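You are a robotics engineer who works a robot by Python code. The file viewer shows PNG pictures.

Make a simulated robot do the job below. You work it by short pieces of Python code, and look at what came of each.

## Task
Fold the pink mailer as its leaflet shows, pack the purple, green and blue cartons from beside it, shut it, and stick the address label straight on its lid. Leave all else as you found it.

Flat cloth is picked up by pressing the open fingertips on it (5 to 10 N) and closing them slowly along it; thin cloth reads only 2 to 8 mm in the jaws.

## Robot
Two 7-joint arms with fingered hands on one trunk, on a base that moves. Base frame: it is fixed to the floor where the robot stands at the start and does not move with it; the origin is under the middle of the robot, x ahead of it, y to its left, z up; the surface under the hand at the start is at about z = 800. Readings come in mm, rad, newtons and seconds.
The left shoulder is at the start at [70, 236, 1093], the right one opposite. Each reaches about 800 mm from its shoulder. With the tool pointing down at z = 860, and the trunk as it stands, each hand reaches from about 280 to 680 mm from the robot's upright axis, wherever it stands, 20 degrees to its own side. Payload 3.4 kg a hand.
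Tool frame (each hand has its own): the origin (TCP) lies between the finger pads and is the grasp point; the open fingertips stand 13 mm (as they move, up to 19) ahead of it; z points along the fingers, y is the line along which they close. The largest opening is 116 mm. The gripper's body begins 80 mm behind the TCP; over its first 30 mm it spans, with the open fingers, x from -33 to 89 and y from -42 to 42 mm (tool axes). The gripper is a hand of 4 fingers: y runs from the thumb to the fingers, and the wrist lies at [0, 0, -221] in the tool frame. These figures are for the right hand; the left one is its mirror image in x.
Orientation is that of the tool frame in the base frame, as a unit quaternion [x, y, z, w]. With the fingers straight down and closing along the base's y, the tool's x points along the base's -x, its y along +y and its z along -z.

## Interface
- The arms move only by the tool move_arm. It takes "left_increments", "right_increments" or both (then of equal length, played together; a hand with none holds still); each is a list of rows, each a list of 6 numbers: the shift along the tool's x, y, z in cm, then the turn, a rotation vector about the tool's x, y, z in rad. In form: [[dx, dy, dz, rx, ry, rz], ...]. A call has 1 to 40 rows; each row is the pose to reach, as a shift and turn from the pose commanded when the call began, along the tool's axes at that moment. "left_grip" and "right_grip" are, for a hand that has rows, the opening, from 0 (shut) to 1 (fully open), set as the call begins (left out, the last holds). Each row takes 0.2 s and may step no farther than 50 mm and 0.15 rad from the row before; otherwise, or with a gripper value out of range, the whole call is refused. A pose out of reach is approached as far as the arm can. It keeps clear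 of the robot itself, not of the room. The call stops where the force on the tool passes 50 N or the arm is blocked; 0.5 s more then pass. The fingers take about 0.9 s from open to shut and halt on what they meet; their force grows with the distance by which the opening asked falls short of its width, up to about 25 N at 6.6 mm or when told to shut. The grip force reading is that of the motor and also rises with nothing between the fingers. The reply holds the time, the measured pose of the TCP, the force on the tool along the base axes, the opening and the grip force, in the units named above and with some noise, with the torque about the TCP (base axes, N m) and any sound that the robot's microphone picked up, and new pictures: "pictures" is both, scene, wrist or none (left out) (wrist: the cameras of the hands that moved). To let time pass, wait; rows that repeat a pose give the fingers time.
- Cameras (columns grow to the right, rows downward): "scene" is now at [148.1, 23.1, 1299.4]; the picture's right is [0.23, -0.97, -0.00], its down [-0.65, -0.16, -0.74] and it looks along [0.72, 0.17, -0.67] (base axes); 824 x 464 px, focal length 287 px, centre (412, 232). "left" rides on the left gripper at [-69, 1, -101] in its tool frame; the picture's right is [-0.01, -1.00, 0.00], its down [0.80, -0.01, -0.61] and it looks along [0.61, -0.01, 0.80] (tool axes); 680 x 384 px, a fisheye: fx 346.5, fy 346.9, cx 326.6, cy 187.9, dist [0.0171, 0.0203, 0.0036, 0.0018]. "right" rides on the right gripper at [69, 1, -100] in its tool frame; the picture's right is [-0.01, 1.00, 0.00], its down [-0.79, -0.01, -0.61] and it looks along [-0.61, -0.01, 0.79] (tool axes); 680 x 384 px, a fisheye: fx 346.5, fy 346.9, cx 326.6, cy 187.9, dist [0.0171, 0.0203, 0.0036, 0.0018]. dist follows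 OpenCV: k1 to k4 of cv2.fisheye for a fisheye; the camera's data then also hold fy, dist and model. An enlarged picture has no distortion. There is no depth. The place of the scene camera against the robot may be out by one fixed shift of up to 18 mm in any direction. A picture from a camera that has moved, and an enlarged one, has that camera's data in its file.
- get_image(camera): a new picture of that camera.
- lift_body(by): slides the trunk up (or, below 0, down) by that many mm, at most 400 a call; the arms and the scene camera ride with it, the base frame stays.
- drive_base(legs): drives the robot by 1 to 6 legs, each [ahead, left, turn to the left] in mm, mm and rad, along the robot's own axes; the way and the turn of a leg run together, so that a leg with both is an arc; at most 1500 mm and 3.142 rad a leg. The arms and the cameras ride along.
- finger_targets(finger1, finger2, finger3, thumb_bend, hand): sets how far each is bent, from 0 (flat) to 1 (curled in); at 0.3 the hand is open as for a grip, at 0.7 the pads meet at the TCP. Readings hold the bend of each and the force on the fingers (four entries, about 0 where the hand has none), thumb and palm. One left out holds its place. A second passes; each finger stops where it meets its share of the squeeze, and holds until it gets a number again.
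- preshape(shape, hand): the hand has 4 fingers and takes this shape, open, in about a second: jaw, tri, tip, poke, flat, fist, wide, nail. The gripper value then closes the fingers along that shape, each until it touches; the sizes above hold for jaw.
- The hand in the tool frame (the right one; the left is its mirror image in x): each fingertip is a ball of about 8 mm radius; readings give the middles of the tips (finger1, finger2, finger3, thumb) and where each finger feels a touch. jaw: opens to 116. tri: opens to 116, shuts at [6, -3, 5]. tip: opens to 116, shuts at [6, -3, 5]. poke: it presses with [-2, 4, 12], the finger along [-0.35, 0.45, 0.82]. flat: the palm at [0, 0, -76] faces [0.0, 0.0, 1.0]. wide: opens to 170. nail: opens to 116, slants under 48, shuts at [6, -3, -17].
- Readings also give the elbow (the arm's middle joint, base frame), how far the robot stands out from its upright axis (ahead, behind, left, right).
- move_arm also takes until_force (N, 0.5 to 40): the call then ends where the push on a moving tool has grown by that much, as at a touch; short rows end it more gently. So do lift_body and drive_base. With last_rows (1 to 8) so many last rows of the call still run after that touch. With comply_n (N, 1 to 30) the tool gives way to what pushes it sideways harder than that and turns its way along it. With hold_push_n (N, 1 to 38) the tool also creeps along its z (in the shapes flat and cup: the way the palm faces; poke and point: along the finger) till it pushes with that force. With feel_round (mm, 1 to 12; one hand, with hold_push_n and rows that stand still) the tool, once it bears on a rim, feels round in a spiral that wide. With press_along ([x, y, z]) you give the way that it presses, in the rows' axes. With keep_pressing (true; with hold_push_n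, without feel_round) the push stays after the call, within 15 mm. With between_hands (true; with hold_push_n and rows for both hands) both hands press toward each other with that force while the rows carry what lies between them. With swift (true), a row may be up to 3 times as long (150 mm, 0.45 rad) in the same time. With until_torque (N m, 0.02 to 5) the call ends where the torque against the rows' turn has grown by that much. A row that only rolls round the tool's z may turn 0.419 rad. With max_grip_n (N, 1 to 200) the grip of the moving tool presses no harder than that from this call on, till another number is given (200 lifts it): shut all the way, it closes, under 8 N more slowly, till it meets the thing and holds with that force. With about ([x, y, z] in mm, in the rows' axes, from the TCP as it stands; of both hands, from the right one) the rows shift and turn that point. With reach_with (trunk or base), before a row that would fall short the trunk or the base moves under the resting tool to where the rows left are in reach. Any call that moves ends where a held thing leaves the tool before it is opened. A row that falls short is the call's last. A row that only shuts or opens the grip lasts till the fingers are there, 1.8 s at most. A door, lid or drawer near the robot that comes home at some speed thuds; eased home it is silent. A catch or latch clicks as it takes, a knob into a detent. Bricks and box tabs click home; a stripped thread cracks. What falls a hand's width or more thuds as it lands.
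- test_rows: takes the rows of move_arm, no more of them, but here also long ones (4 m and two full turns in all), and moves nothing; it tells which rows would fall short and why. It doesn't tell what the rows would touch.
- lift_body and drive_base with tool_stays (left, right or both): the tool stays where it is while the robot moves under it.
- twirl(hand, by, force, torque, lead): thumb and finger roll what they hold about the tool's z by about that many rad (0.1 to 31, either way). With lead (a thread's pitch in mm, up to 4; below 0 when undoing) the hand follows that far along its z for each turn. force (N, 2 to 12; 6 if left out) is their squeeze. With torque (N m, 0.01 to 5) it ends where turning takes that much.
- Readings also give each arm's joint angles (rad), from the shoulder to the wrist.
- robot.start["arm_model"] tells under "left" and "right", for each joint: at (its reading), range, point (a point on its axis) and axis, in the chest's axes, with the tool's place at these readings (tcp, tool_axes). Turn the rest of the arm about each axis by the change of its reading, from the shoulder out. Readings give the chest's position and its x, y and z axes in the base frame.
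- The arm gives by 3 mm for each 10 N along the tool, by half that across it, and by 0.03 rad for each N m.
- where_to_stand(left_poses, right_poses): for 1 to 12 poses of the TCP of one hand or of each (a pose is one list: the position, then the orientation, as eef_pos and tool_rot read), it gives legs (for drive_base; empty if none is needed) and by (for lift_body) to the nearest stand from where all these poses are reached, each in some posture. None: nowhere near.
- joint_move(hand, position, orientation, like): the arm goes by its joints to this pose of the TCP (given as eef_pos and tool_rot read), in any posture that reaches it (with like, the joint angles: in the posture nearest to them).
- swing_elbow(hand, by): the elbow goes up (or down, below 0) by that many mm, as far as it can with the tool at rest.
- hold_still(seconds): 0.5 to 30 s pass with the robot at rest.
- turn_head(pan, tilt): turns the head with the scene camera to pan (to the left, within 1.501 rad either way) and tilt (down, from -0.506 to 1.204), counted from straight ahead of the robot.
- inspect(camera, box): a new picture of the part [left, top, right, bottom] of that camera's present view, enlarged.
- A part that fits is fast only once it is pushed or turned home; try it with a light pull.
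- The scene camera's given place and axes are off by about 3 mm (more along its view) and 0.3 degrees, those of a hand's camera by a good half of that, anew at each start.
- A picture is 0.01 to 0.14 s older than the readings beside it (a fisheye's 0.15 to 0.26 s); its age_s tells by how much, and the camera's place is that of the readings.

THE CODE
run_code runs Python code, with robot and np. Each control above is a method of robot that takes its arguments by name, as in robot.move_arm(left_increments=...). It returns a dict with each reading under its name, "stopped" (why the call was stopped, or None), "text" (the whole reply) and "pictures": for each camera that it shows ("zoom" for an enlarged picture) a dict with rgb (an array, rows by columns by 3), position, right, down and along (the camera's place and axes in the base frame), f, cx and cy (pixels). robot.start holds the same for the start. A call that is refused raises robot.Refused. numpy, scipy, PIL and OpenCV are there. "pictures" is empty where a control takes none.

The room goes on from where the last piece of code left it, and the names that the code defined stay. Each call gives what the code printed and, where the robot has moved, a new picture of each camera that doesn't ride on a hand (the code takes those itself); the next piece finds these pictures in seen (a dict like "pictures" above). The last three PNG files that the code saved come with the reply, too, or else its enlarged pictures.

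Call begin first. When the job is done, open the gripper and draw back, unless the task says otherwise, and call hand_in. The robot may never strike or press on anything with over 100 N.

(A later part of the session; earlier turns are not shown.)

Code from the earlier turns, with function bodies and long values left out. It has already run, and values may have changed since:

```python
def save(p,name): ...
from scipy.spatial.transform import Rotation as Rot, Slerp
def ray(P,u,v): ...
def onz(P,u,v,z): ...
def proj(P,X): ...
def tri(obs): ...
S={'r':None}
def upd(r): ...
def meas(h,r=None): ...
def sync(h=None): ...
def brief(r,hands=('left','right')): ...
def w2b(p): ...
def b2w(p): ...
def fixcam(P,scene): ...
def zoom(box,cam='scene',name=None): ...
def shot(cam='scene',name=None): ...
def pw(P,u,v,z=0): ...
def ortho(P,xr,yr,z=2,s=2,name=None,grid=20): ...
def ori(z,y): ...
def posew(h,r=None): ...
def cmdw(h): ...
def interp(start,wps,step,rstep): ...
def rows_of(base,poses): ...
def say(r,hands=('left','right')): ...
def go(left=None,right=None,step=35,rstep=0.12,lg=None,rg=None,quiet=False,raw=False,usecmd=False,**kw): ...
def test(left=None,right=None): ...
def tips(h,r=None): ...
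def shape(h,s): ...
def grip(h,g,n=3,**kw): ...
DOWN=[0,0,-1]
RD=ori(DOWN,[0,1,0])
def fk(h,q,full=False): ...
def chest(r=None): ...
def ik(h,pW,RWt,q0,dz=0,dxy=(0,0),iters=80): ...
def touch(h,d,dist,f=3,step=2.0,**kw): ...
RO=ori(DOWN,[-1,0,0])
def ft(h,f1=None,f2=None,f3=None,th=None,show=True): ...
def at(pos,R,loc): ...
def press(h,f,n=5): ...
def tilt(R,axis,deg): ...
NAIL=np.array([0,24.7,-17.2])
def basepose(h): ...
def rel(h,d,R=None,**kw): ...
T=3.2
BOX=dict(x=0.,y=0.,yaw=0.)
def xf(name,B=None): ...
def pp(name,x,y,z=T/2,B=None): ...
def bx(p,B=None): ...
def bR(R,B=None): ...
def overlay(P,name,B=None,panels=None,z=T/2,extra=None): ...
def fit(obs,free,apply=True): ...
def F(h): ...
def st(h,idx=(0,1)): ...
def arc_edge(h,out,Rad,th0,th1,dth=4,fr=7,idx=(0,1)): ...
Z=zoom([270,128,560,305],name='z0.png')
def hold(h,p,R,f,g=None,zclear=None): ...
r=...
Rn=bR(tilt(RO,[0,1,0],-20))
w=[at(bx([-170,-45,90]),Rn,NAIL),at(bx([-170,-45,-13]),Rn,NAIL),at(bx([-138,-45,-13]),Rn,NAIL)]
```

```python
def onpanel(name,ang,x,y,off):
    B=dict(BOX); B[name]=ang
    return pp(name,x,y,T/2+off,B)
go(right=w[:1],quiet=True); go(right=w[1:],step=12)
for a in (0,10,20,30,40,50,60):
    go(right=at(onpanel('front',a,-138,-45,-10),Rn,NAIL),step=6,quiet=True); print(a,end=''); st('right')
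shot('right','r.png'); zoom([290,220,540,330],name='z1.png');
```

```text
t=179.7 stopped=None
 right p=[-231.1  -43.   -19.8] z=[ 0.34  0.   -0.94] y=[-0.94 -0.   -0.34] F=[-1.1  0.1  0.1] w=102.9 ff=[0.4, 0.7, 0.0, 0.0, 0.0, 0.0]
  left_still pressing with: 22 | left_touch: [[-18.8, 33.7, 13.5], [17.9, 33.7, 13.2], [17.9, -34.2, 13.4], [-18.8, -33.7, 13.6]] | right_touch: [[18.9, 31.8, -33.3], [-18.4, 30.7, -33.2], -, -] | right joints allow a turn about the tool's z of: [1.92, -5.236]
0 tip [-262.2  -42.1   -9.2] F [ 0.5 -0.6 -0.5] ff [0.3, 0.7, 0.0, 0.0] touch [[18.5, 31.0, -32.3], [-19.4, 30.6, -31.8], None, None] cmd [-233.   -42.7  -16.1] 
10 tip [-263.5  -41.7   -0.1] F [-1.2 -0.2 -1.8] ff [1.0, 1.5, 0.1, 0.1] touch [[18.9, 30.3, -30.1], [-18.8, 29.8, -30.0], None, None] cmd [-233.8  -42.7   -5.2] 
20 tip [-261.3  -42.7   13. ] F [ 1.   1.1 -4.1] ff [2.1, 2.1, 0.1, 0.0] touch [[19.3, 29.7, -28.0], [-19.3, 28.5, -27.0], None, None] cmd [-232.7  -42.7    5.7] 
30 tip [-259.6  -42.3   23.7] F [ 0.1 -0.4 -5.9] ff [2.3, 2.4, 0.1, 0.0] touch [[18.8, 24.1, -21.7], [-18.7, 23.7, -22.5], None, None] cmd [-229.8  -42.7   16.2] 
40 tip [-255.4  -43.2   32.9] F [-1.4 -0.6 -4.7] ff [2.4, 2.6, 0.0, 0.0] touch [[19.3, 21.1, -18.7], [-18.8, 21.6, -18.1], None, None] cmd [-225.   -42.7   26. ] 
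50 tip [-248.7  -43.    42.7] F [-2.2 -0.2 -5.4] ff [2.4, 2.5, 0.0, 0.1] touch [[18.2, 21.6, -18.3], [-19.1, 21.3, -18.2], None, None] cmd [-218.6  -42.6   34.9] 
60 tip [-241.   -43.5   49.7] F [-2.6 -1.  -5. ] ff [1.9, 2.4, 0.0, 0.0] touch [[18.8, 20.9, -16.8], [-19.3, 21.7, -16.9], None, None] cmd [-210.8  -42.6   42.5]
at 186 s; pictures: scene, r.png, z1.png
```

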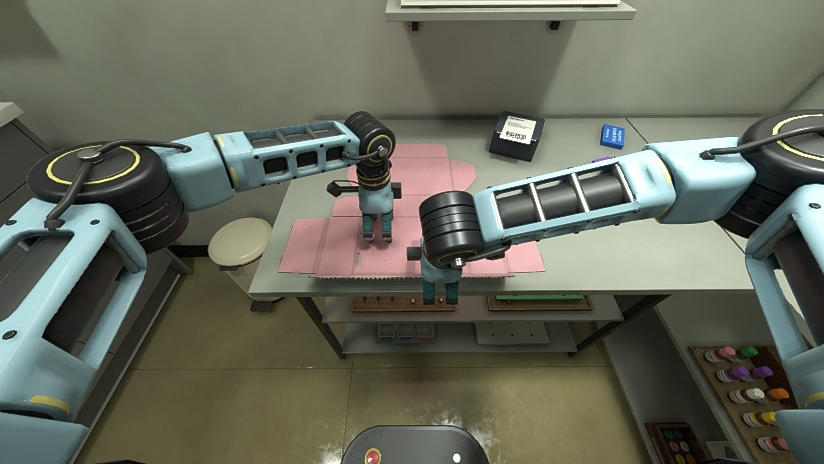

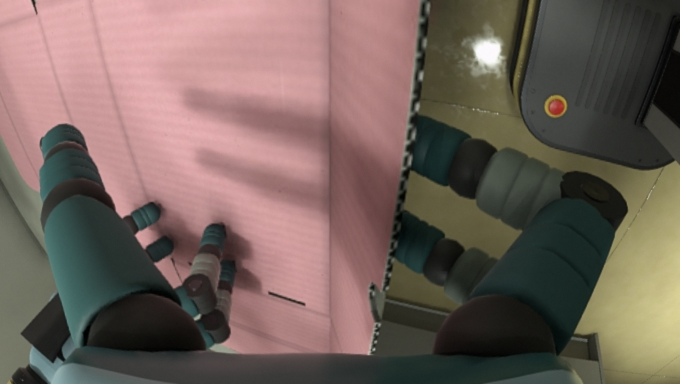

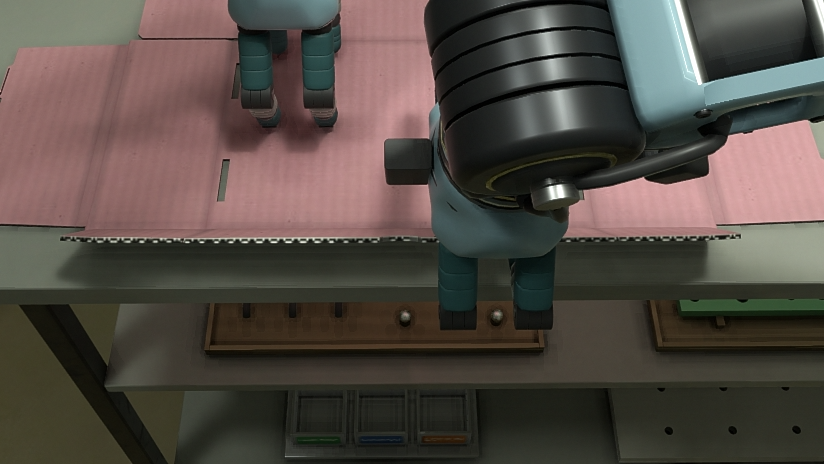

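```python
for a in (70,80,90,100,106,112):
    go(right=at(onpanel('front',a,-138,-45,-7.5),Rn,NAIL),step=6,quiet=True); print(a,end=''); st('right')
Qa=shot('right'); 
for a in (105,98,91,84,77):
    go(right=at(onpanel('front',a,-138,-45,-7.5),Rn,NAIL),step=6,quiet=True); print(a,end=''); st('right')
Q=shot('right')
BOX['front']=112; overlay(Qa,'r0.png',panels=['base','front'])
BOX['front']=90; overlay(Q,'r.png',panels=['base','front']); Z=zoom([290,220,540,330],name='z1.png');
```

```text
70 tip [-228.9  -41.3   56.8] F [-3.2 -1.2 -3.2] ff [1.8, 2.4, 0.1, 0.0] touch [[19.1, 20.5, -15.9], [-19.1, 20.0, -16.3], None, None] cmd [-199.4  -42.6   49.5] 
80 tip [-219.5  -43.4   61.3] F [-4.1 -0.9 -3.2] ff [1.7, 2.2, 0.0, 0.1] touch [[19.4, 20.0, -14.9], [-18.9, 20.5, -14.4], None, None] cmd [-189.3  -42.5   53.5] 
90 tip [-209.6  -42.4   63.7] F [-3.6 -1.4 -1.1] ff [1.5, 1.8, 0.1, 0.0] touch [[19.0, 20.1, -14.2], [-18.6, 19.6, -14.0], None, None] cmd [-178.6  -42.5   55.8] 
100 tip [-197.6  -42.8   64.5] F [-3.7 -1.  -1.3] ff [1.3, 2.1, 0.0, 0.1] touch [[19.2, 20.0, -12.8], [-19.2, 20.3, -12.9], None, None] cmd [-167.8  -42.5   56.1] 
106 tip [-191.2  -42.7   65.6] F [-4.9 -0.4 -0.8] ff [1.4, 2.1, 0.0, 0.1] touch [[19.0, 20.1, -12.3], [-19.0, 21.2, -12.7], None, None] cmd [-161.3  -42.4   55.5] 
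112 tip [-186.1  -41.5   62.4] F [-3.9 -0.2 -0.8] ff [0.9, 2.6, 0.0, 0.1] touch [[18.8, 20.4, -11.6], [-20.0, 21.9, -10.1], None, None] cmd [-154.9  -42.4   54.1] 
105 tip [-191.7  -42.3   63.5] F [-1.8 -1.9  0.3] ff [0.8, 1.3, 0.1, 0.0] touch [[17.6, 20.0, -11.7], [-18.9, 19.8, -13.2], None, None] cmd [-162.4  -42.4   55.6] 
98 tip [-198.8  -41.9   64.6] F [-2.2 -0.9 -0.4] ff [0.6, 1.1, 0.0, 0.1] touch [[17.2, 18.7, -13.8], [-18.9, 19.1, -14.5], None, None] cmd [-170.   -42.5   56.2] 
91 tip [-208.   -44.1   64.9] F [-1.2 -0.2  1.2] ff [0.3, 0.7, 0.0, 0.1] touch [None, [-18.7, 19.1, -14.6], None, None] cmd [-177.6  -42.5   55.9] 
84 tip [-213.2  -44.5   62.3] F [-1.2  0.5  0.4] ff [0.1, 0.6, 0.0, 0.0] touch [None, [-19.4, 17.7, -14.4], None, None] cmd [-185.1  -42.5   54.7] 
77 tip [-222.2  -42.1   60.7] F [-0.4  0.3  0.3] ff [0.0, 0.2, 0.0, 0.0] touch None cmd [-192.4  -42.5   52.5]
at 196 s; pictures: scene, r0.png, r.png, z1.png
```

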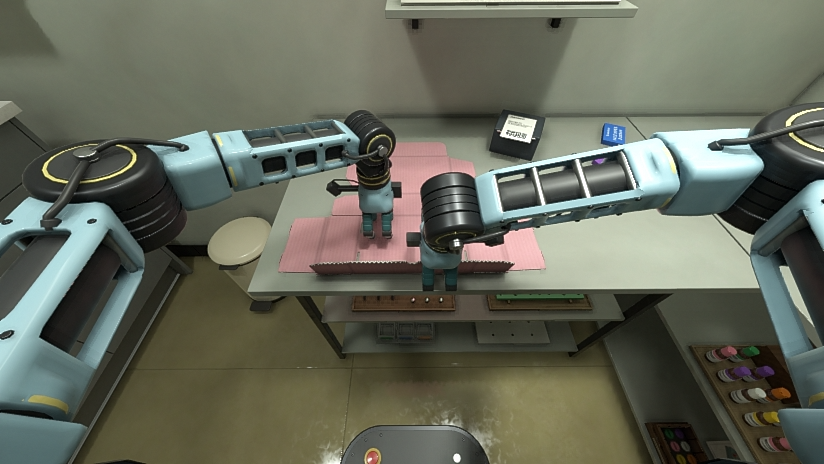

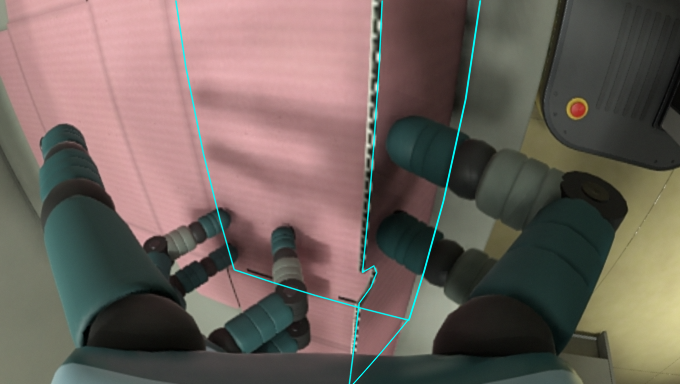

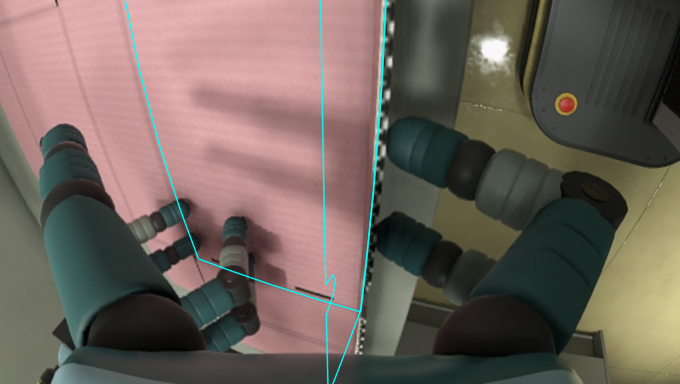

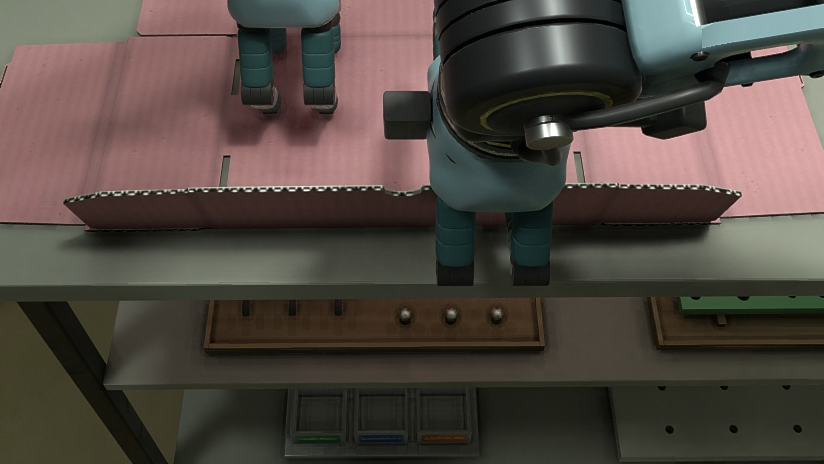

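```python
go(right=at(onpanel('front',70,-138,-45,-9),Rn,NAIL),step=6,quiet=True)
hold('left',bx([57,68,17]),bR(RO),22,g=0.35,zclear=30)
for a in (80,90,100,110,118,124,128):
    go(right=at(onpanel('front',a,-138,-45,-8.5),Rn,NAIL),step=8,quiet=True); print(a,end=''); st('right')
Qa=shot('right'); 
go(right=[at(onpanel('front',a,-138,-45,-8.5),Rn,NAIL) for a in (118,108,98,88,78)],step=6,quiet=True); st('right')
Q=shot('right')
BOX['front']=128; overlay(Qa,'r0.png',panels=['base','front'])
BOX['front']=90; overlay(Q,'r.png',panels=['base','front']); Z=zoom([290,220,540,330]); overlay(Z,'z1.png',panels=['base','front','earFL','earFR'])
```

```text
t=199.9 stopped=stopped in row 4 (left hand): the force on the tool changed by as much as was asked; the commanded pose now lies on the row's line, as far along as the tool got
 left p=[-66.8  72.   17.8] z=[-0.  0. -1.] y=[-1. -0.  0.] F=[ 0.2  0.2 -0.2] w=40.0 ff=[0.0, 0.1, 0.1, 0.0, 0.1, 0.1]
  left joints allow a turn about the tool's z of: [3.84, -2.094] | stopped in row 4 (left hand): the force on the tool changed by as much as was asked; the commanded pose now lies on the row's line, as far along as the tool got
t=201.3 stopped=None
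 left p=[-67.7  70.9  16.5] z=[ 0.  0. -1.] y=[-1. -0. -0.] F=[-0.1  2.2 22. ] w=41.9 ff=[6.5, 7.1, 2.7, 0.0, 5.7, 0.0]
  left_mean force: [-0.43, 2.06, 17.59] | left_still pressing with: 22 | left_touch: [[-18.5, 31.2, 13.1], [18.8, 31.6, 12.7], [19.5, -30.9, 13.3], [-18.4, -30.5, 12.5]] | right_mean force: [0.11, -0.27, 0.02] | left joints allow a turn about the tool's z of: [3.84, -2.094]
80 tip [-218.3  -42.6   60.4] F [-0.7 -0.6 -0.4] ff [0.2, 0.6, 0.0, 0.0] touch [None, [-19.1, 17.9, -16.3], None, None] cmd [-190.3  -42.5   53.4] 
90 tip [-210.   -42.9   62.6] F [-1.7  0.2 -0.9] ff [0.5, 1.1, 0.0, 0.1] touch [[18.9, 18.7, -13.9], [-19.2, 19.7, -14.6], None, None] cmd [-179.6  -42.5   55.8] 
100 tip [-198.2  -42.5   63.8] F [-2.3  0.2 -1.4] ff [0.8, 1.4, 0.0, 0.0] touch [[19.2, 19.5, -12.4], [-19.7, 20.3, -12.9], None, None] cmd [-168.8  -42.5   56.3] 
110 tip [-187.1  -42.4   60.8] F [-4.3 -0.2 -0.8] ff [1.0, 1.8, 0.1, 0.1] touch [[19.2, 20.1, -12.9], [-18.6, 20.1, -11.7], None, None] cmd [-158.   -42.4   55. ] 
118 tip [-179.1  -42.7   57. ] F [-4.2  0.5  0. ] ff [0.4, 3.3, 0.1, 0.0] touch [[19.4, 20.1, -10.6], [-20.5, 23.5, -8.4], None, None] cmd [-149.6  -42.4   52.5] 
t=207.1 stopped=stopped in row 1 (right hand): the held thing left the tool; the commanded pose is now the measured one
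 right p=[-145.9  -42.9   50.9] z=[ 0.34  0.01 -0.94] y=[-0.94 -0.01 -0.34] F=[-3.4  0.1 -0.1] w=103.1 ff=[0.0, 3.7, 0.0, 0.0, 0.0, 0.0]
  left_still pressing with: 22 | left_touch: [[-19.2, 30.4, 12.3], [17.8, 31.2, 14.9], [18.0, -30.8, 15.2], [-18.5, -30.9, 14.2]] | right_touch: [-, [-20.4, 25.1, -7.0], -, -] | right joints allow a turn about the tool's z of: [1.571, -4.538] | stopped in row 1 (right hand): the held thing left the tool; the commanded pose is now the measured one
124 tip [-175.5  -43.8   57.8] F [-3.4  0.1 -0.1] ff [0.0, 3.7, 0.0, 0.0] touch [None, [-20.4, 25.1, -7.0], None, None] cmd [-145.9  -42.9   50.9] stopped in row 1 (right hand): the held thing left the tool; the commanded pose is now the measured one
128 tip [-169.8  -41.9   55.9] F [-4.5 -0.1  1.2] ff [0.1, 4.4, 0.0, 0.0] touch [None, [-20.0, 25.5, -6.9], None, None] cmd [-139.7  -42.4   47.9] 
 tip [-221.3  -43.1   59.9] F [ 0.1 -0.1 -0.6] ff [0.0, 0.0, 0.0, 0.1] touch None cmd [-192.3  -42.5   52.7]
at 210 s; pictures: scene, r0.png, r.png, z1.png
```

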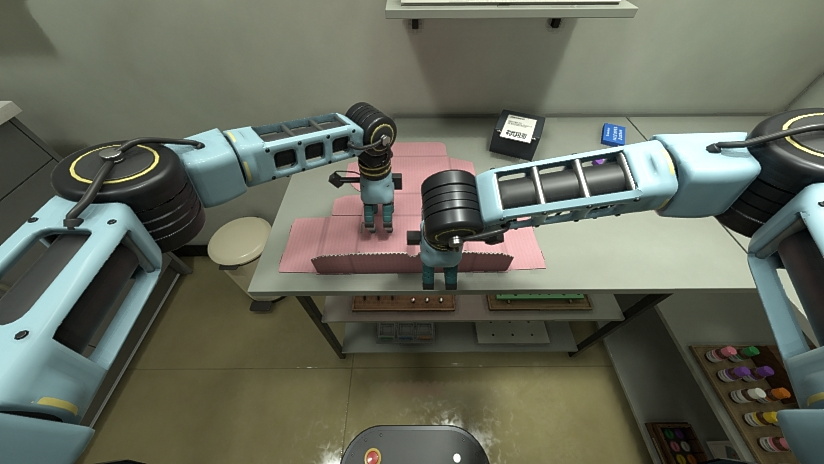

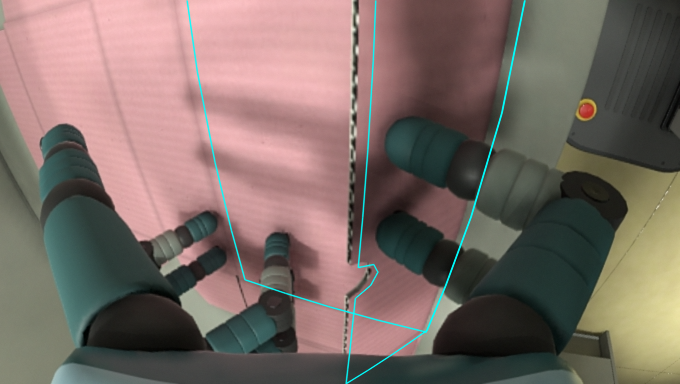

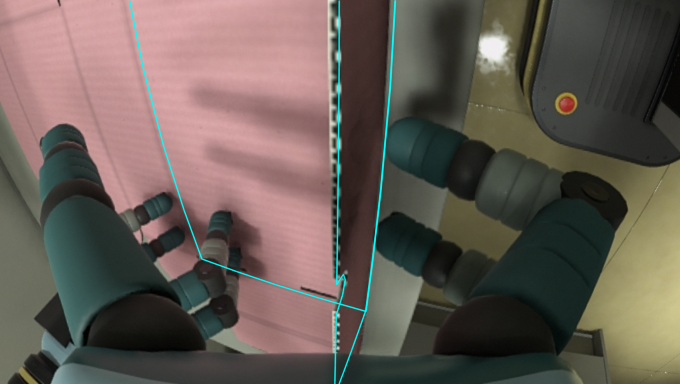

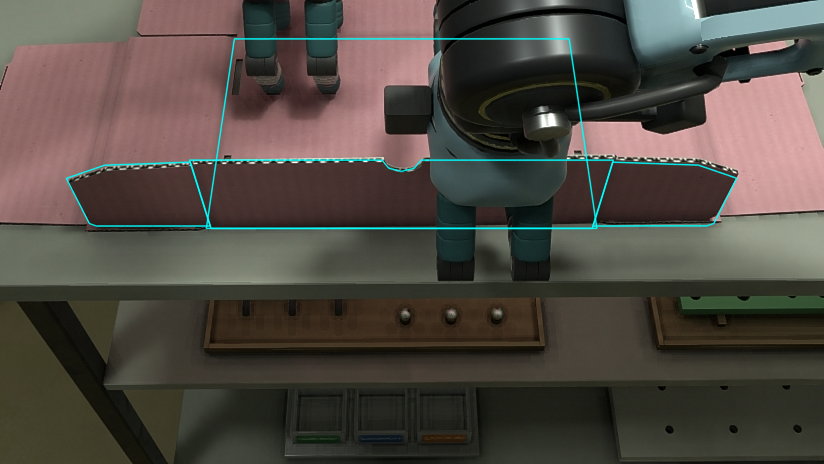

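```python
go(right=(cmdw('right')[0]+[-5,0,70],None),quiet=True)
sync('left'); rel('left',[0,0,100],quiet=True)
shape('right','jaw'); grip('right',0.4,n=5)
shape('left','nail'); grip('left',0.3,n=6)
for i in range(4): r=ft('left',f3=0,th=0,show=(i==3))
LS=ori(DOWN,[0,1,0])
def Rhook(t): return bR(tilt(LS,[1,0,0],-t))
print(Rhook(25).as_matrix())
N1=np.array([19,24.7,-17.2])
go(left=[([0,260,160],None),at(bx([205,215,120]),Rhook(25),N1)],right=[(bx([-76,0,130]),bR(RO))],quiet=True)
say(S['r'])
Z=zoom([270,128,560,305+20]); overlay(Z,'o.png')
path=[at(bx([205,200,14]),Rhook(25),N1),at(bx([205,145,14]),Rhook(25),N1)]
for a,t in ((20,35),(35,55),(50,75),(65,90),(90,90),(110,90),(125,90),(138,90)):
    path.append(at(onpanel('back',a,0,0,0)*0+pp('wingL',228,148,-8,dict(BOX,back=a)),Rhook(t),N1))
test(left=path)
```

```text
!! off target left [  1.2   1.2 -12.8]
{'finger3': 0.0, 'thumb_bend': 0.0} [[-20.1, 25.1, -17.5], [19.5, 25.3, -17.0], [19.2, -89.1, -8.3], [-18.9, -92.1, -10.8]] [0.62, 0.62, 0.04, 0.01] fingers
[[-1.  -0.   0. ]
 [-0.   0.9 -0.4]
 [ 0.  -0.4 -0.9]]
!! off target left [-53.3  37.9  25.4]
t=228.6 stopped=None
 left p=[ 45.7 226.7 140.3] z=[ 0.09 -0.2  -0.98] y=[-0.74  0.64 -0.2 ] F=[-0.5  0.6 -0.7] w=101.8 ff=[0.0, 0.1, 0.0, 0.1, 0.0, 0.0]
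 right p=[-200.5    3.4  128.5] z=[-0. -0. -1.] y=[-1.   -0.01  0.  ] F=[ 0.1  0.3 -0.1] w=45.6 ff=[0.0, 0.0, 0.1, 0.0, 0.0, 0.1]
  left hand out of reach, approached as far as the arm can: row 13 (row 13: the arm is stretched; short by 5.0 mm and 0.035 rad) | left joints allow a turn about the tool's z of: [2.269, -3.665] | right joints allow a turn about the tool's z of: [1.571, -4.363]
left hand would fall short: row 1, 2, 3, 4, 5, 6, 7 (row 1: the arm is stretched; short by 143.0 mm and 0.803 rad; another posture of the arm reaches the last pose; with reach_with the robot looks for a place from which the rows are in reach)
left fingertips at the last pose, as now bent (base frame): [[448.0, 261.0, 911.0], [412.0, 250.0, 911.0], [413.0, 244.0, 1028.0], [450.0, 256.0, 1028.0]]
at 229 s; pictures: scene, o.png
```

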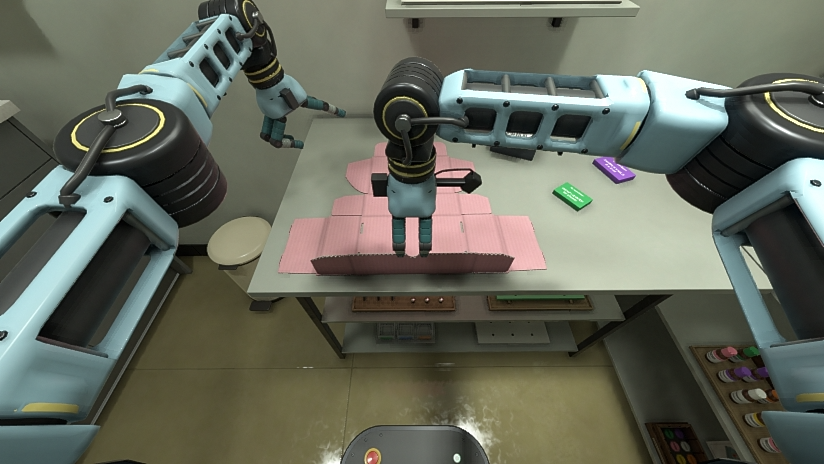

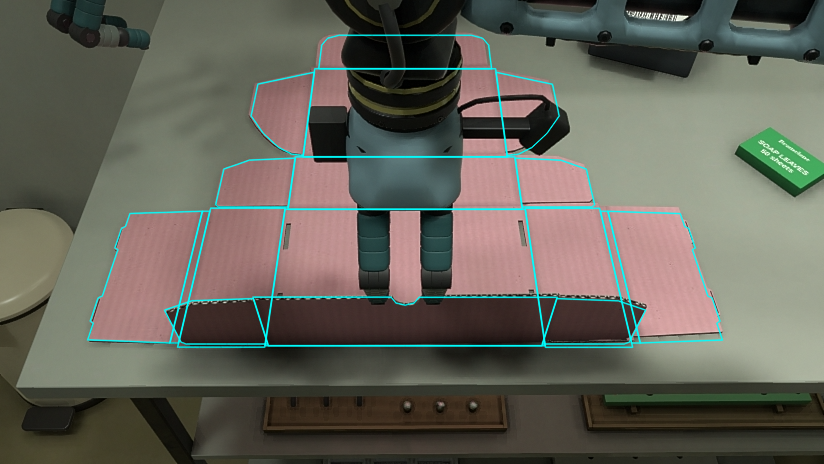

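```python
go(left=([-50,240,150],Rhook(25)),right=([-260,0,150],RO),quiet=True)
r=upd(robot.drive_base(legs=[[120,0,0]])); sync(); say(r); print(b2w(r['chest position']))
Z=zoom([270,128,560,305+40],name='z0.png'); overlay(Z,'o.png')
test(left=path)
test(right=[(bx([-76,0,130]),bR(RO)),(bx([-76,0,55]),bR(RO)),(bx([-47,0,170]),bR(tilt(RO,[0,1,0],15)))])
```

```text
t=233.2 stopped=None
 left p=[ 69.5 239.9 151.7] z=[-0.   -0.42 -0.91] y=[-0.    0.91 -0.42] F=[-0.   0.2 -0.3] w=101.8 ff=[0.0, 0.0, 0.1, 0.1, 0.0, 0.1]
 right p=[-138.7    2.9  150.4] z=[-0. -0. -1.] y=[-1.  0.  0.] F=[ 0.8  0.4 -0.5] w=45.6 ff=[0.0, 0.0, 0.0, 0.0, 0.0, 0.0]
[-498.8   -2.7  302.8]
every row is in reach
left fingertips at the last pose, as now bent (base frame): [[448.0, 262.0, 909.0], [412.0, 250.0, 909.0], [414.0, 244.0, 1026.0], [450.0, 256.0, 1026.0]]
every row is in reach
right fingertips at the last pose, as now bent (base frame): [[418.0, 74.0, 972.0], [406.0, 111.0, 972.0], [463.0, 129.0, 956.0], [475.0, 93.0, 956.0]]
at 233 s; pictures: scene, z0.png, o.png
```

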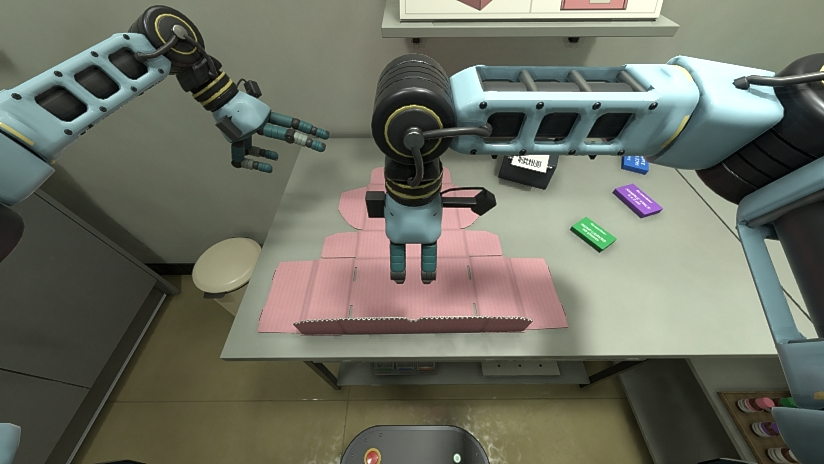

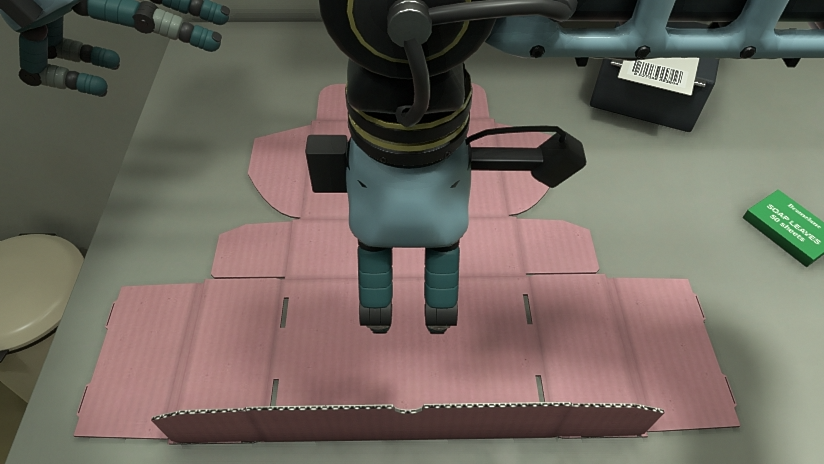

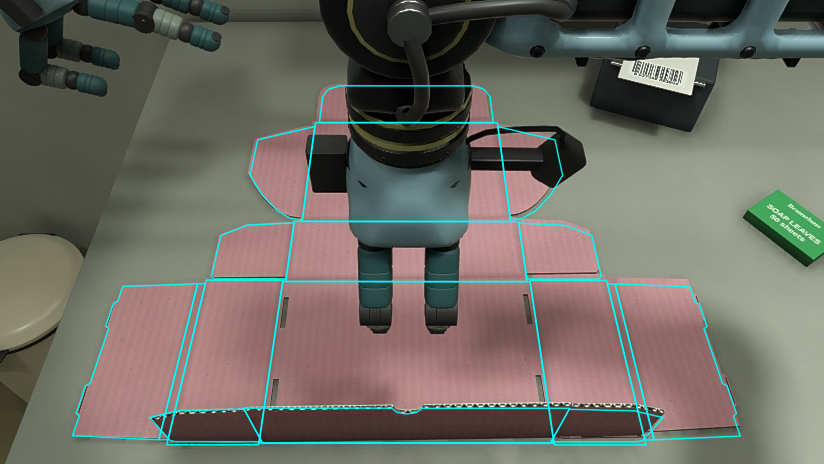

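```python
fit([(Z,'innerL',(-70.5,267.8,T),(75,434)),(Z,'innerR',(-70.5,-267.8,T),(738,425)),(Z,'innerR',(70.5,-267.8,T),(689,280)),(Z,'innerL',(70.5,267.8,T),(121,286)),(Z,'earFL',(-131,186.4,T/2),(152,419)),(Z,'earFR',(-131,-186.4,T/2),(664,411))],['x','y','yaw','front'])
g0=pp('front',-76.1-52,0)+[0,0,5]
go(right=[(g0+[0,0,70],bR(RO)),(g0,bR(RO))],step=20)
r=grip('right',0.0,n=6,max_grip_n=15); say(r,['right'])
piv=bx([363,0,0]); axY=bR(Rot.identity()).apply([0,1,0])
def tiltpose(a):
    Q=Rot.from_rotvec(axY*np.radians(a)); return (piv+Q.apply(g0-piv),Q*bR(RO))
go(right=[tiltpose(a) for a in (2,4,8,12,16)],step=10)
Z=zoom([250,128,580,345],name='z0.png'); shot('left','l.png');
```

```text
{'x': -120.6, 'y': 1.7, 'yaw': 1.0, 'front': 87.8} res mm [-1.3  0.7  1.8  0.6 -1.3 -1.4  0.7 -1.  -0.1 -0.5  0.1  0.5]
t=235.8 stopped=None
 right p=[-200.3    0.3   57.2] z=[ 0.01 -0.   -1.  ] y=[-1.   -0.01 -0.01] F=[-0.5 -0.6  0.7] w=45.6 ff=[0.1, 0.0, 0.1, 0.0, 0.0, 0.0]
  right joints allow a turn about the tool's z of: [1.222, -4.712]
t=238.6 stopped=None
 right p=[-200.1    0.1   57. ] z=[ 0.01 -0.   -1.  ] y=[-1.   -0.01 -0.01] F=[-0.3 -0.1  0.5] w=0.0 ff=[15.1, 13.6, 13.4, 0.0, 15.3, 0.0]
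  left_mean force: [0.08, 0.0, -0.02] | right_mean force: [-0.07, -0.11, 0.06] | right_touch: [[19.1, 2.6, 4.5], [-18.8, 3.1, 3.4], [-18.9, -0.3, 4.9], [18.9, -0.3, 4.6]] | right joints allow a turn about the tool's z of: [1.222, -4.712]
t=242.5 stopped=None
 right p=[-167.7   -0.6  178.1] z=[-0.28 -0.   -0.96] y=[-0.96 -0.02  0.28] F=[ 0.4  0.9 -0.4] w=0.0 ff=[15.0, 14.4, 14.2, 0.0, 15.4, 0.1]
  right_touch: [[19.3, 3.5, 4.8], [-19.1, 3.2, 3.3], [-19.5, 0.3, 5.1], [18.8, -0.3, 4.8]] | right joints allow a turn about the tool's z of: [2.443, -4.538]
at 242 s; pictures: scene, z0.png, l.png
```

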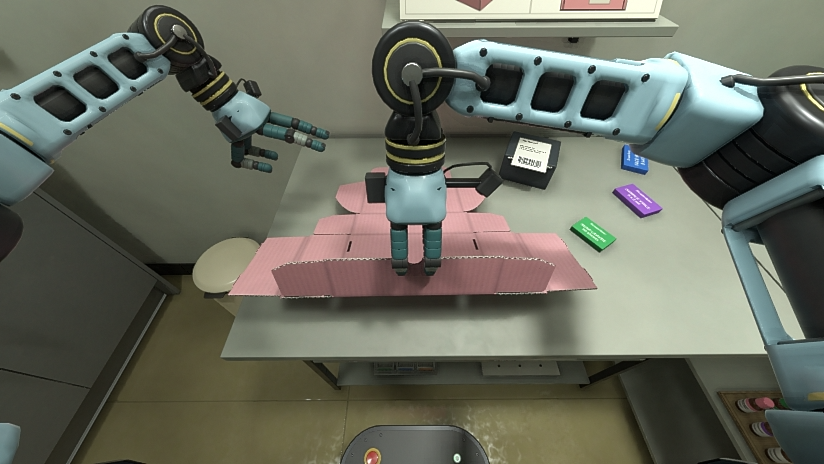

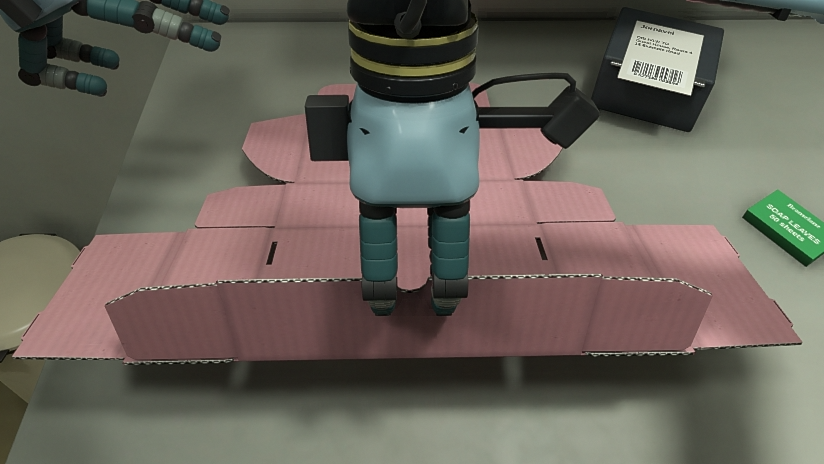

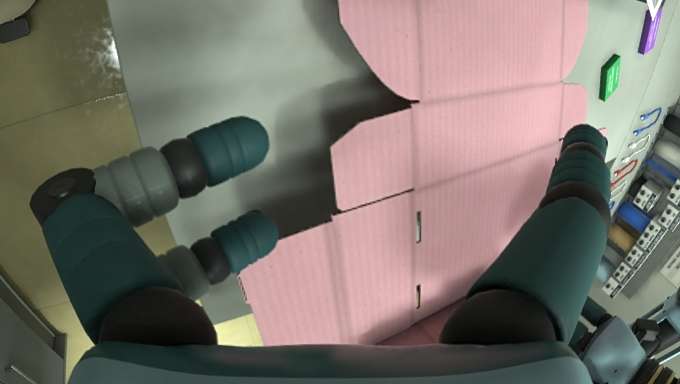

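```python
Q=shot('left')
X,e=tri([(Z,243,149),(Q,340,22)]); print(b2w(X),e)
X,e=tri([(Z,286,183),(Q,417,102)]); print(b2w(X),e)
go(left=[at(bx([200,205,70]),Rhook(32),N1),at(bx([200,205,13]),Rhook(32),N1)],step=15); print(tips('left'))
Z=zoom([250,128,580,345],name='z0.png'); Q=shot('left','l.png');
```

```text
[ 94.8 175.1  34.3] [0.3655203727525199, 0.36552037275244825]
[ 33.2 117.6  51.9] [2.7083181402498897, 2.7083181402500247]
t=245.3 stopped=None
 left p=[ 95.  179.9  11.7] z=[ 0.01 -0.53 -0.85] y=[-0.01  0.85 -0.53] F=[ 0.1 -0.8  0.2] w=101.8 ff=[0.1, 0.1, 0.1, 0.0, 0.0, 0.0]
  right_touch: [[18.6, 3.5, 4.4], [-18.3, 3.0, 4.1], [-19.3, 0.2, 4.9], [18.7, -0.6, 4.3]] | left joints allow a turn about the tool's z of: [1.571, -4.538]
[[114.7 210.7  13.3]
 [ 75.1 210.1  12.8]
 [ 76.5 107.1  70.4]
 [114.8 107.7  69.5]]
at 245 s; pictures: scene, z0.png, l.png
```

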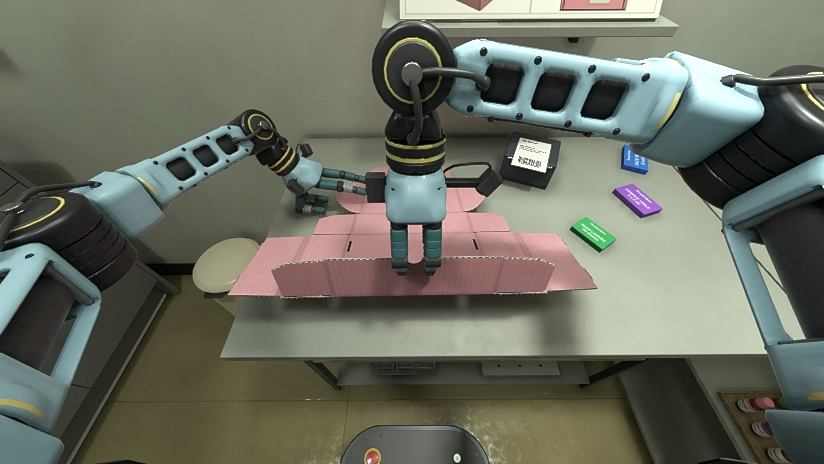

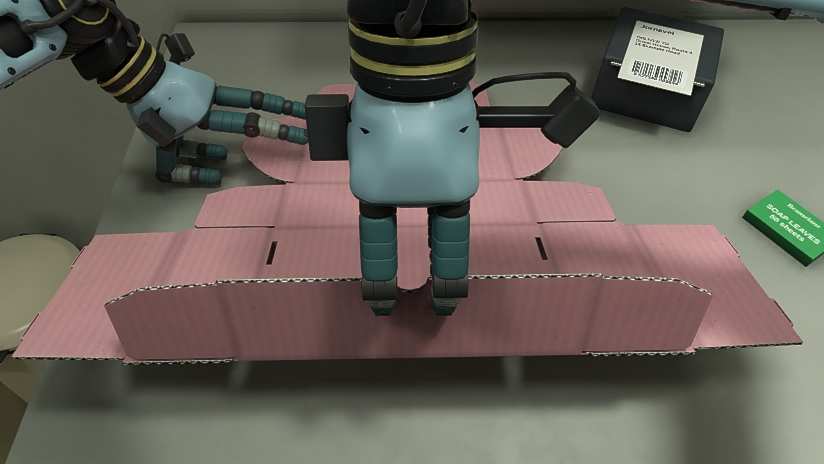

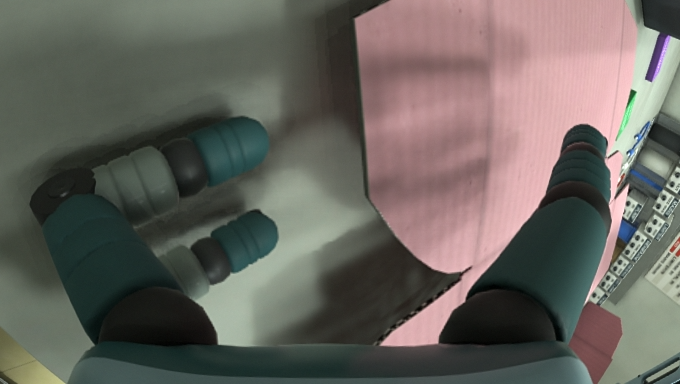

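```python
go(left=at(bx([208,141,13]),Rhook(32),N1),step=10); st('left')
go(right=[tiltpose(a) for a in (12,8,4,2,0.1)],step=10)
r=grip('right',0.4,n=4,max_grip_n=200); sync('right')
rel('right',[0,0,60],quiet=True); st('left')
Z=zoom([250,128,580,345]); overlay(Z,'o.png',panels=['base','front','sideL','innerL','sideR','innerR']); Q=shot('left','l.png');
```

```text
t=247.1 stopped=None
 left p=[104.3 115.   11.9] z=[ 0.01 -0.53 -0.85] y=[-0.01  0.85 -0.53] F=[0.6 0.1 0.2] w=101.9 ff=[0.2, 0.0, 0.1, 0.0, 0.0, 0.1]
  right_touch: [[19.3, 1.9, 5.4], [-19.0, 2.3, 3.7], [-18.3, -0.1, 4.8], [18.4, -0.1, 4.7]] | left joints allow a turn about the tool's z of: [1.745, -4.363]
 tip [104.1 145.5  13.3] F [0.6 0.1 0.2] ff [0.2, 0.0, 0.1, 0.0] touch None cmd [104.4 116.6  11.5] 
t=250.8 stopped=None
 right p=[-199.7   -1.7   64.4] z=[ 0.  0. -1.] y=[-1.   -0.02 -0.  ] F=[-1.7 -1.  16.9] w=0.0 ff=[17.5, 15.3, 15.7, 0.0, 17.4, 0.0]
  left_touch: [-, [18.7, 39.2, -42.2], -, -] | right_touch: [[18.4, 2.5, 5.5], [-19.1, 3.1, 4.3], [-18.7, -0.2, 5.0], [19.4, 0.2, 4.8]] | right joints allow a turn about the tool's z of: [1.222, -4.712]
 tip [104.8 146.2  13.6] F [ 0.  -0.6  0. ] ff [0.1, 0.6, 0.0, 0.1] touch [None, [19.0, 40.4, -41.9], None, None] cmd [104.4 116.6  11.5]
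at 254 s; pictures: scene, o.png, l.png
```

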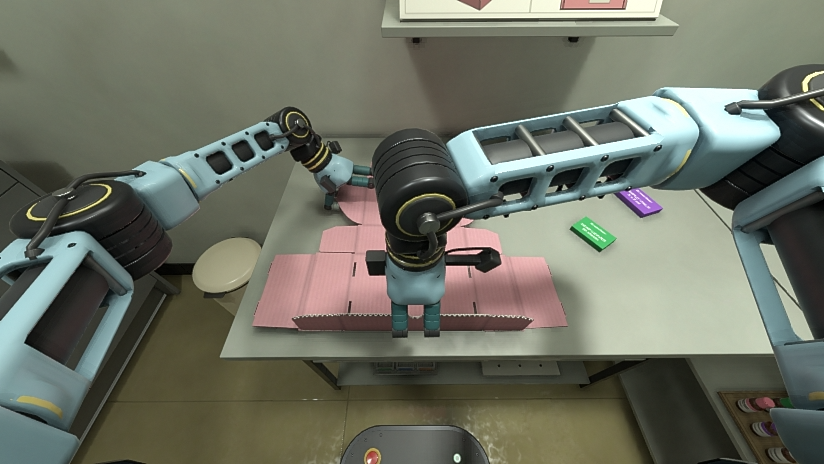

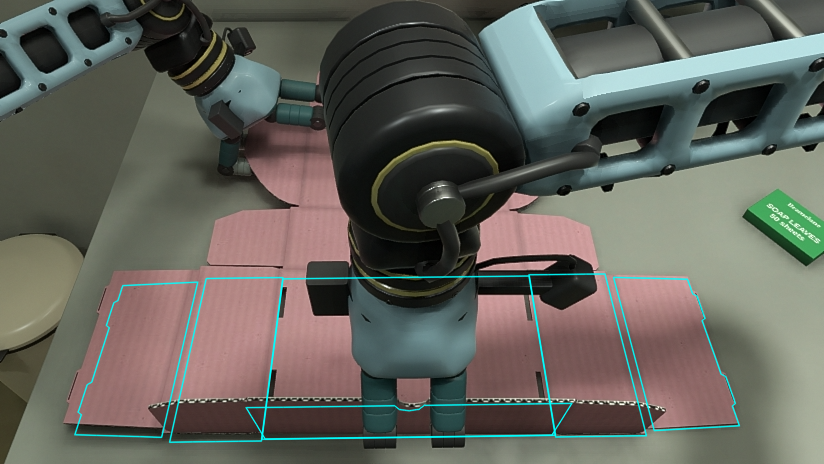

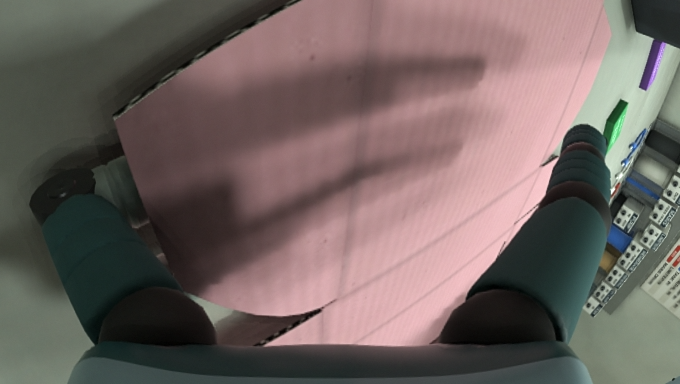

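```python
hold('right',bx([-22,0,16]),bR(RD),20,g=0.7,zclear=125)
Z=zoom([250,128,580,345]); overlay(Z,'o.png',panels=['base','front','sideL','innerL','sideR','innerR'])
def wingpt(a,x=226,y=145,off=-9.6): return pp('wingL',x,y,T/2+off,dict(BOX,back=a))
for a,t,x in ((14,34,212),(22,38,218),(30,45,222),(38,55,226),(46,65,226)):
    go(left=at(wingpt(a,x),Rhook(t),N1),step=12,quiet=True); print(a,end=''); st('left',(1,))
Z=zoom([200,80,580,345],name='z0.png'); Q=shot('left','l.png');
```

```text
t=260.4 stopped=stopped in row 7 (right hand): the force on the tool changed by as much as was asked; the commanded pose now lies on the row's line, as far along as the tool got
 right p=[-143.1    1.6   17.1] z=[ 0. -0. -1.] y=[-0.02  1.   -0.  ] F=[ 0.3 -0.2  1.7] w=82.2 ff=[0.0, 1.4, 0.1, 0.0, 0.1, 0.0]
  left_touch: [-, [18.1, 39.2, -41.1], -, -] | right_touch: [-, [-23.0, 54.1, 13.0], -, -] | right joints allow a turn about the tool's z of: [0.349, -6.109] | stopped in row 7 (right hand): the force on the tool changed by as much as was asked; the commanded pose now lies on the row's line, as far along as the tool got
t=261.7 stopped=None
 right p=[-142.5    1.2   13.5] z=[ 0.  0. -1.] y=[-0.02  1.    0.  ] F=[ 0.3 -0.3 19.9] w=80.7 ff=[6.5, 3.7, 2.7, 0.0, 6.7, 0.1]
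  left_mean force: [0.15, -0.01, -1.38] | left_touch: [-, [20.4, 38.3, -40.5], -, -] | right_mean force: [1.03, 0.07, 15.18] | right_still pressing with: 20 | right_touch: [[18.4, 54.0, 12.2], [-18.9, 53.7, 11.9], [-19.4, -54.2, 12.4], [17.7, -53.9, 12.5]] | right joints allow a turn about the tool's z of: [0.349, -6.109]
14 tip [ 85.6 152.   25.2] F [ 0.2 -0.8 -1.5] ff [0.1, 1.4, 0.1, 0.0] touch [None, [20.3, 35.1, -35.5], None, None] cmd [106.6 120.6  24.7] 
22 tip [ 86.7 150.7  46.4] F [ 0.1  0.5 -3.2] ff [0.1, 2.2, 0.0, 0.0] touch [None, [20.9, 22.3, -20.0], None, None] cmd [107.6 120.6  47.5] 
30 tip [ 83.  149.   62.4] F [ 0.7  1.9 -3.3] ff [0.0, 2.8, 0.0, 0.1] touch [None, [21.5, 22.2, -18.5], None, None] cmd [103.6 121.   71.5] 
38 tip [ 77.2 147.1  83.6] F [ 0.2  0.9 -2.1] ff [0.1, 2.5, 0.1, 0.0] touch [None, [22.1, 22.2, -17.7], None, None] cmd [ 96.5 122.2  96.7] 
46 tip [ 64.4 148.9 100.9] F [ 0.3 -0.2 -1.5] ff [0.1, 2.2, 0.0, 0.0] touch [None, [22.3, 22.4, -16.2], None, None] cmd [ 83.4 124.3 117.9]
at 267 s; pictures: scene, o.png, z0.png, l.png
```

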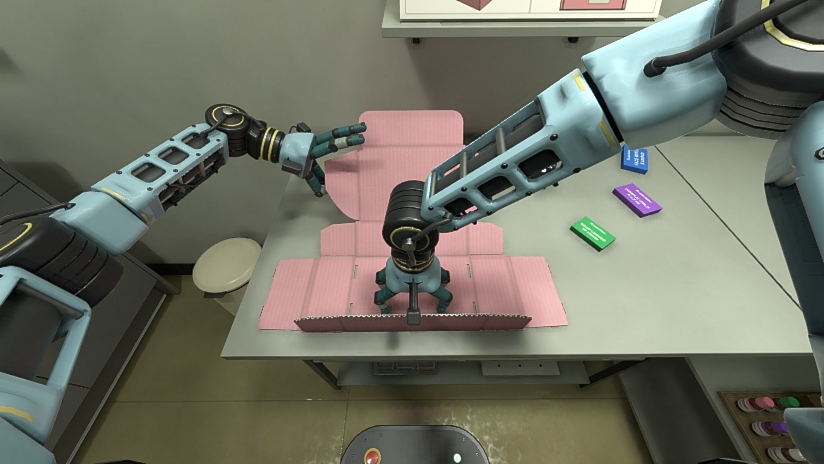

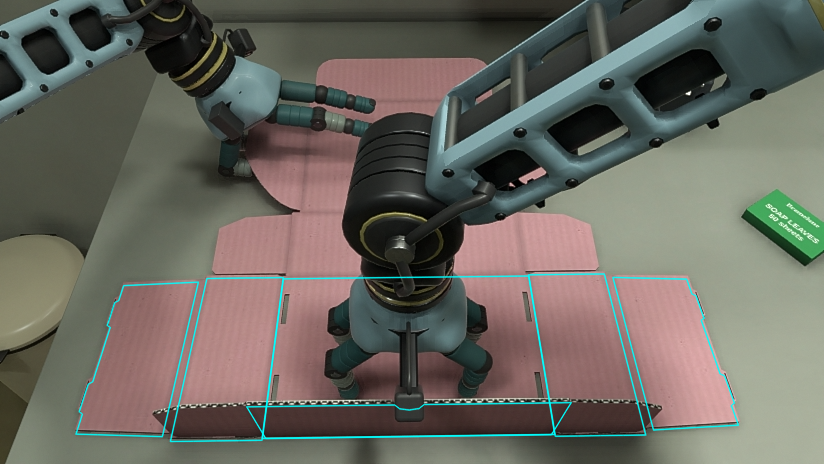

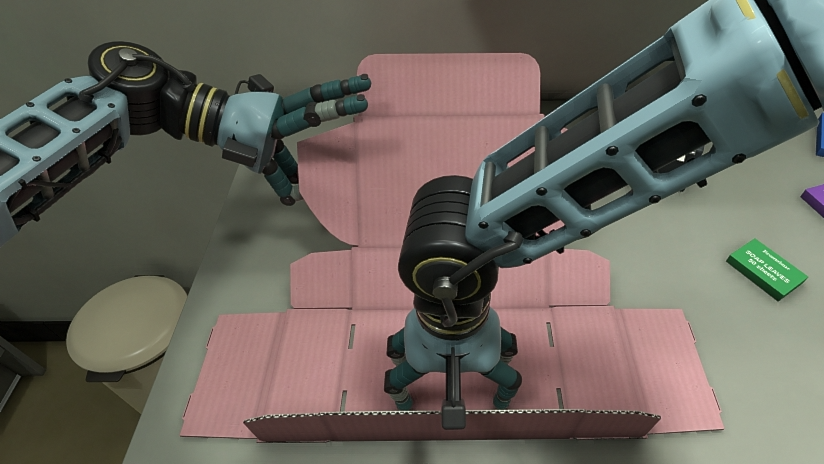

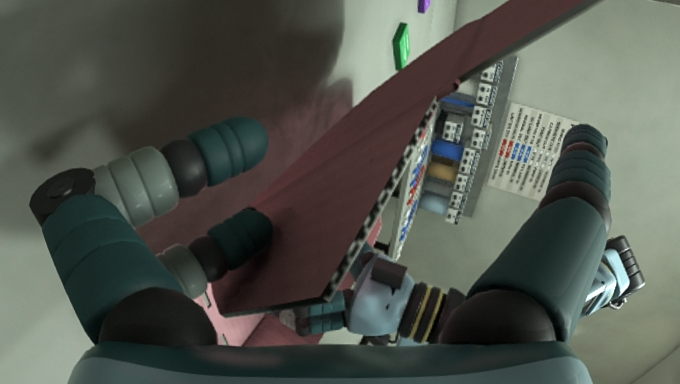

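```python
for a,t in ((54,78),(62,90),(70,90),(78,90),(86,90),(92,90)):
    go(left=at(wingpt(a,226,143),Rhook(t),N1),step=12,quiet=True); print(a,end=''); st('left',(1,))
Z=zoom([200,60,580,345]); overlay(Z,'z0.png',dict(BOX,back=86,lid=10)); Q=shot('left','l.png');
```

```text
54 tip [ 47.9 147.  114.9] F [ 0.9  1.  -0.9] ff [0.1, 2.3, 0.1, 0.1] touch [None, [24.1, 21.8, -14.1], None, None] cmd [ 68.2 126.1 137.8] 
62 tip [ 30.8 146.5 127.6] F [ 1.4  0.8 -1. ] ff [0.0, 2.1, 0.0, 0.0] touch [None, [24.0, 23.1, -15.2], None, None] cmd [ 51.1 130.5 154.1] 
70 tip [ 13.9 144.6 139.7] F [ 0.6  0.2 -1.9] ff [0.0, 1.8, 0.0, 0.0] touch [None, [25.5, 23.4, -14.6], None, None] cmd [ 32.6 130.2 163.9] 
78 tip [ -6.7 146.3 145.2] F [ 1.4  0.1 -1.5] ff [0.0, 1.7, 0.0, 0.0] touch [None, [25.3, 24.5, -15.4], None, None] cmd [ 12.8 129.8 170.9] 
86 tip [-27.5 144.9 149.6] F [ 1.6  0.5 -0.1] ff [0.0, 1.6, 0.0, 0.0] touch [None, [25.0, 24.0, -15.4], None, None] cmd [ -7.7 129.5 175.2] 
92 tip [-42.6 145.  150.1] F [ 1.9  0.1 -0.4] ff [0.0, 1.4, 0.0, 0.0] touch [None, [25.7, 26.8, -15.7], None, None] cmd [-23.3 129.2 176.4]
at 272 s; pictures: scene, z0.png, l.png
```

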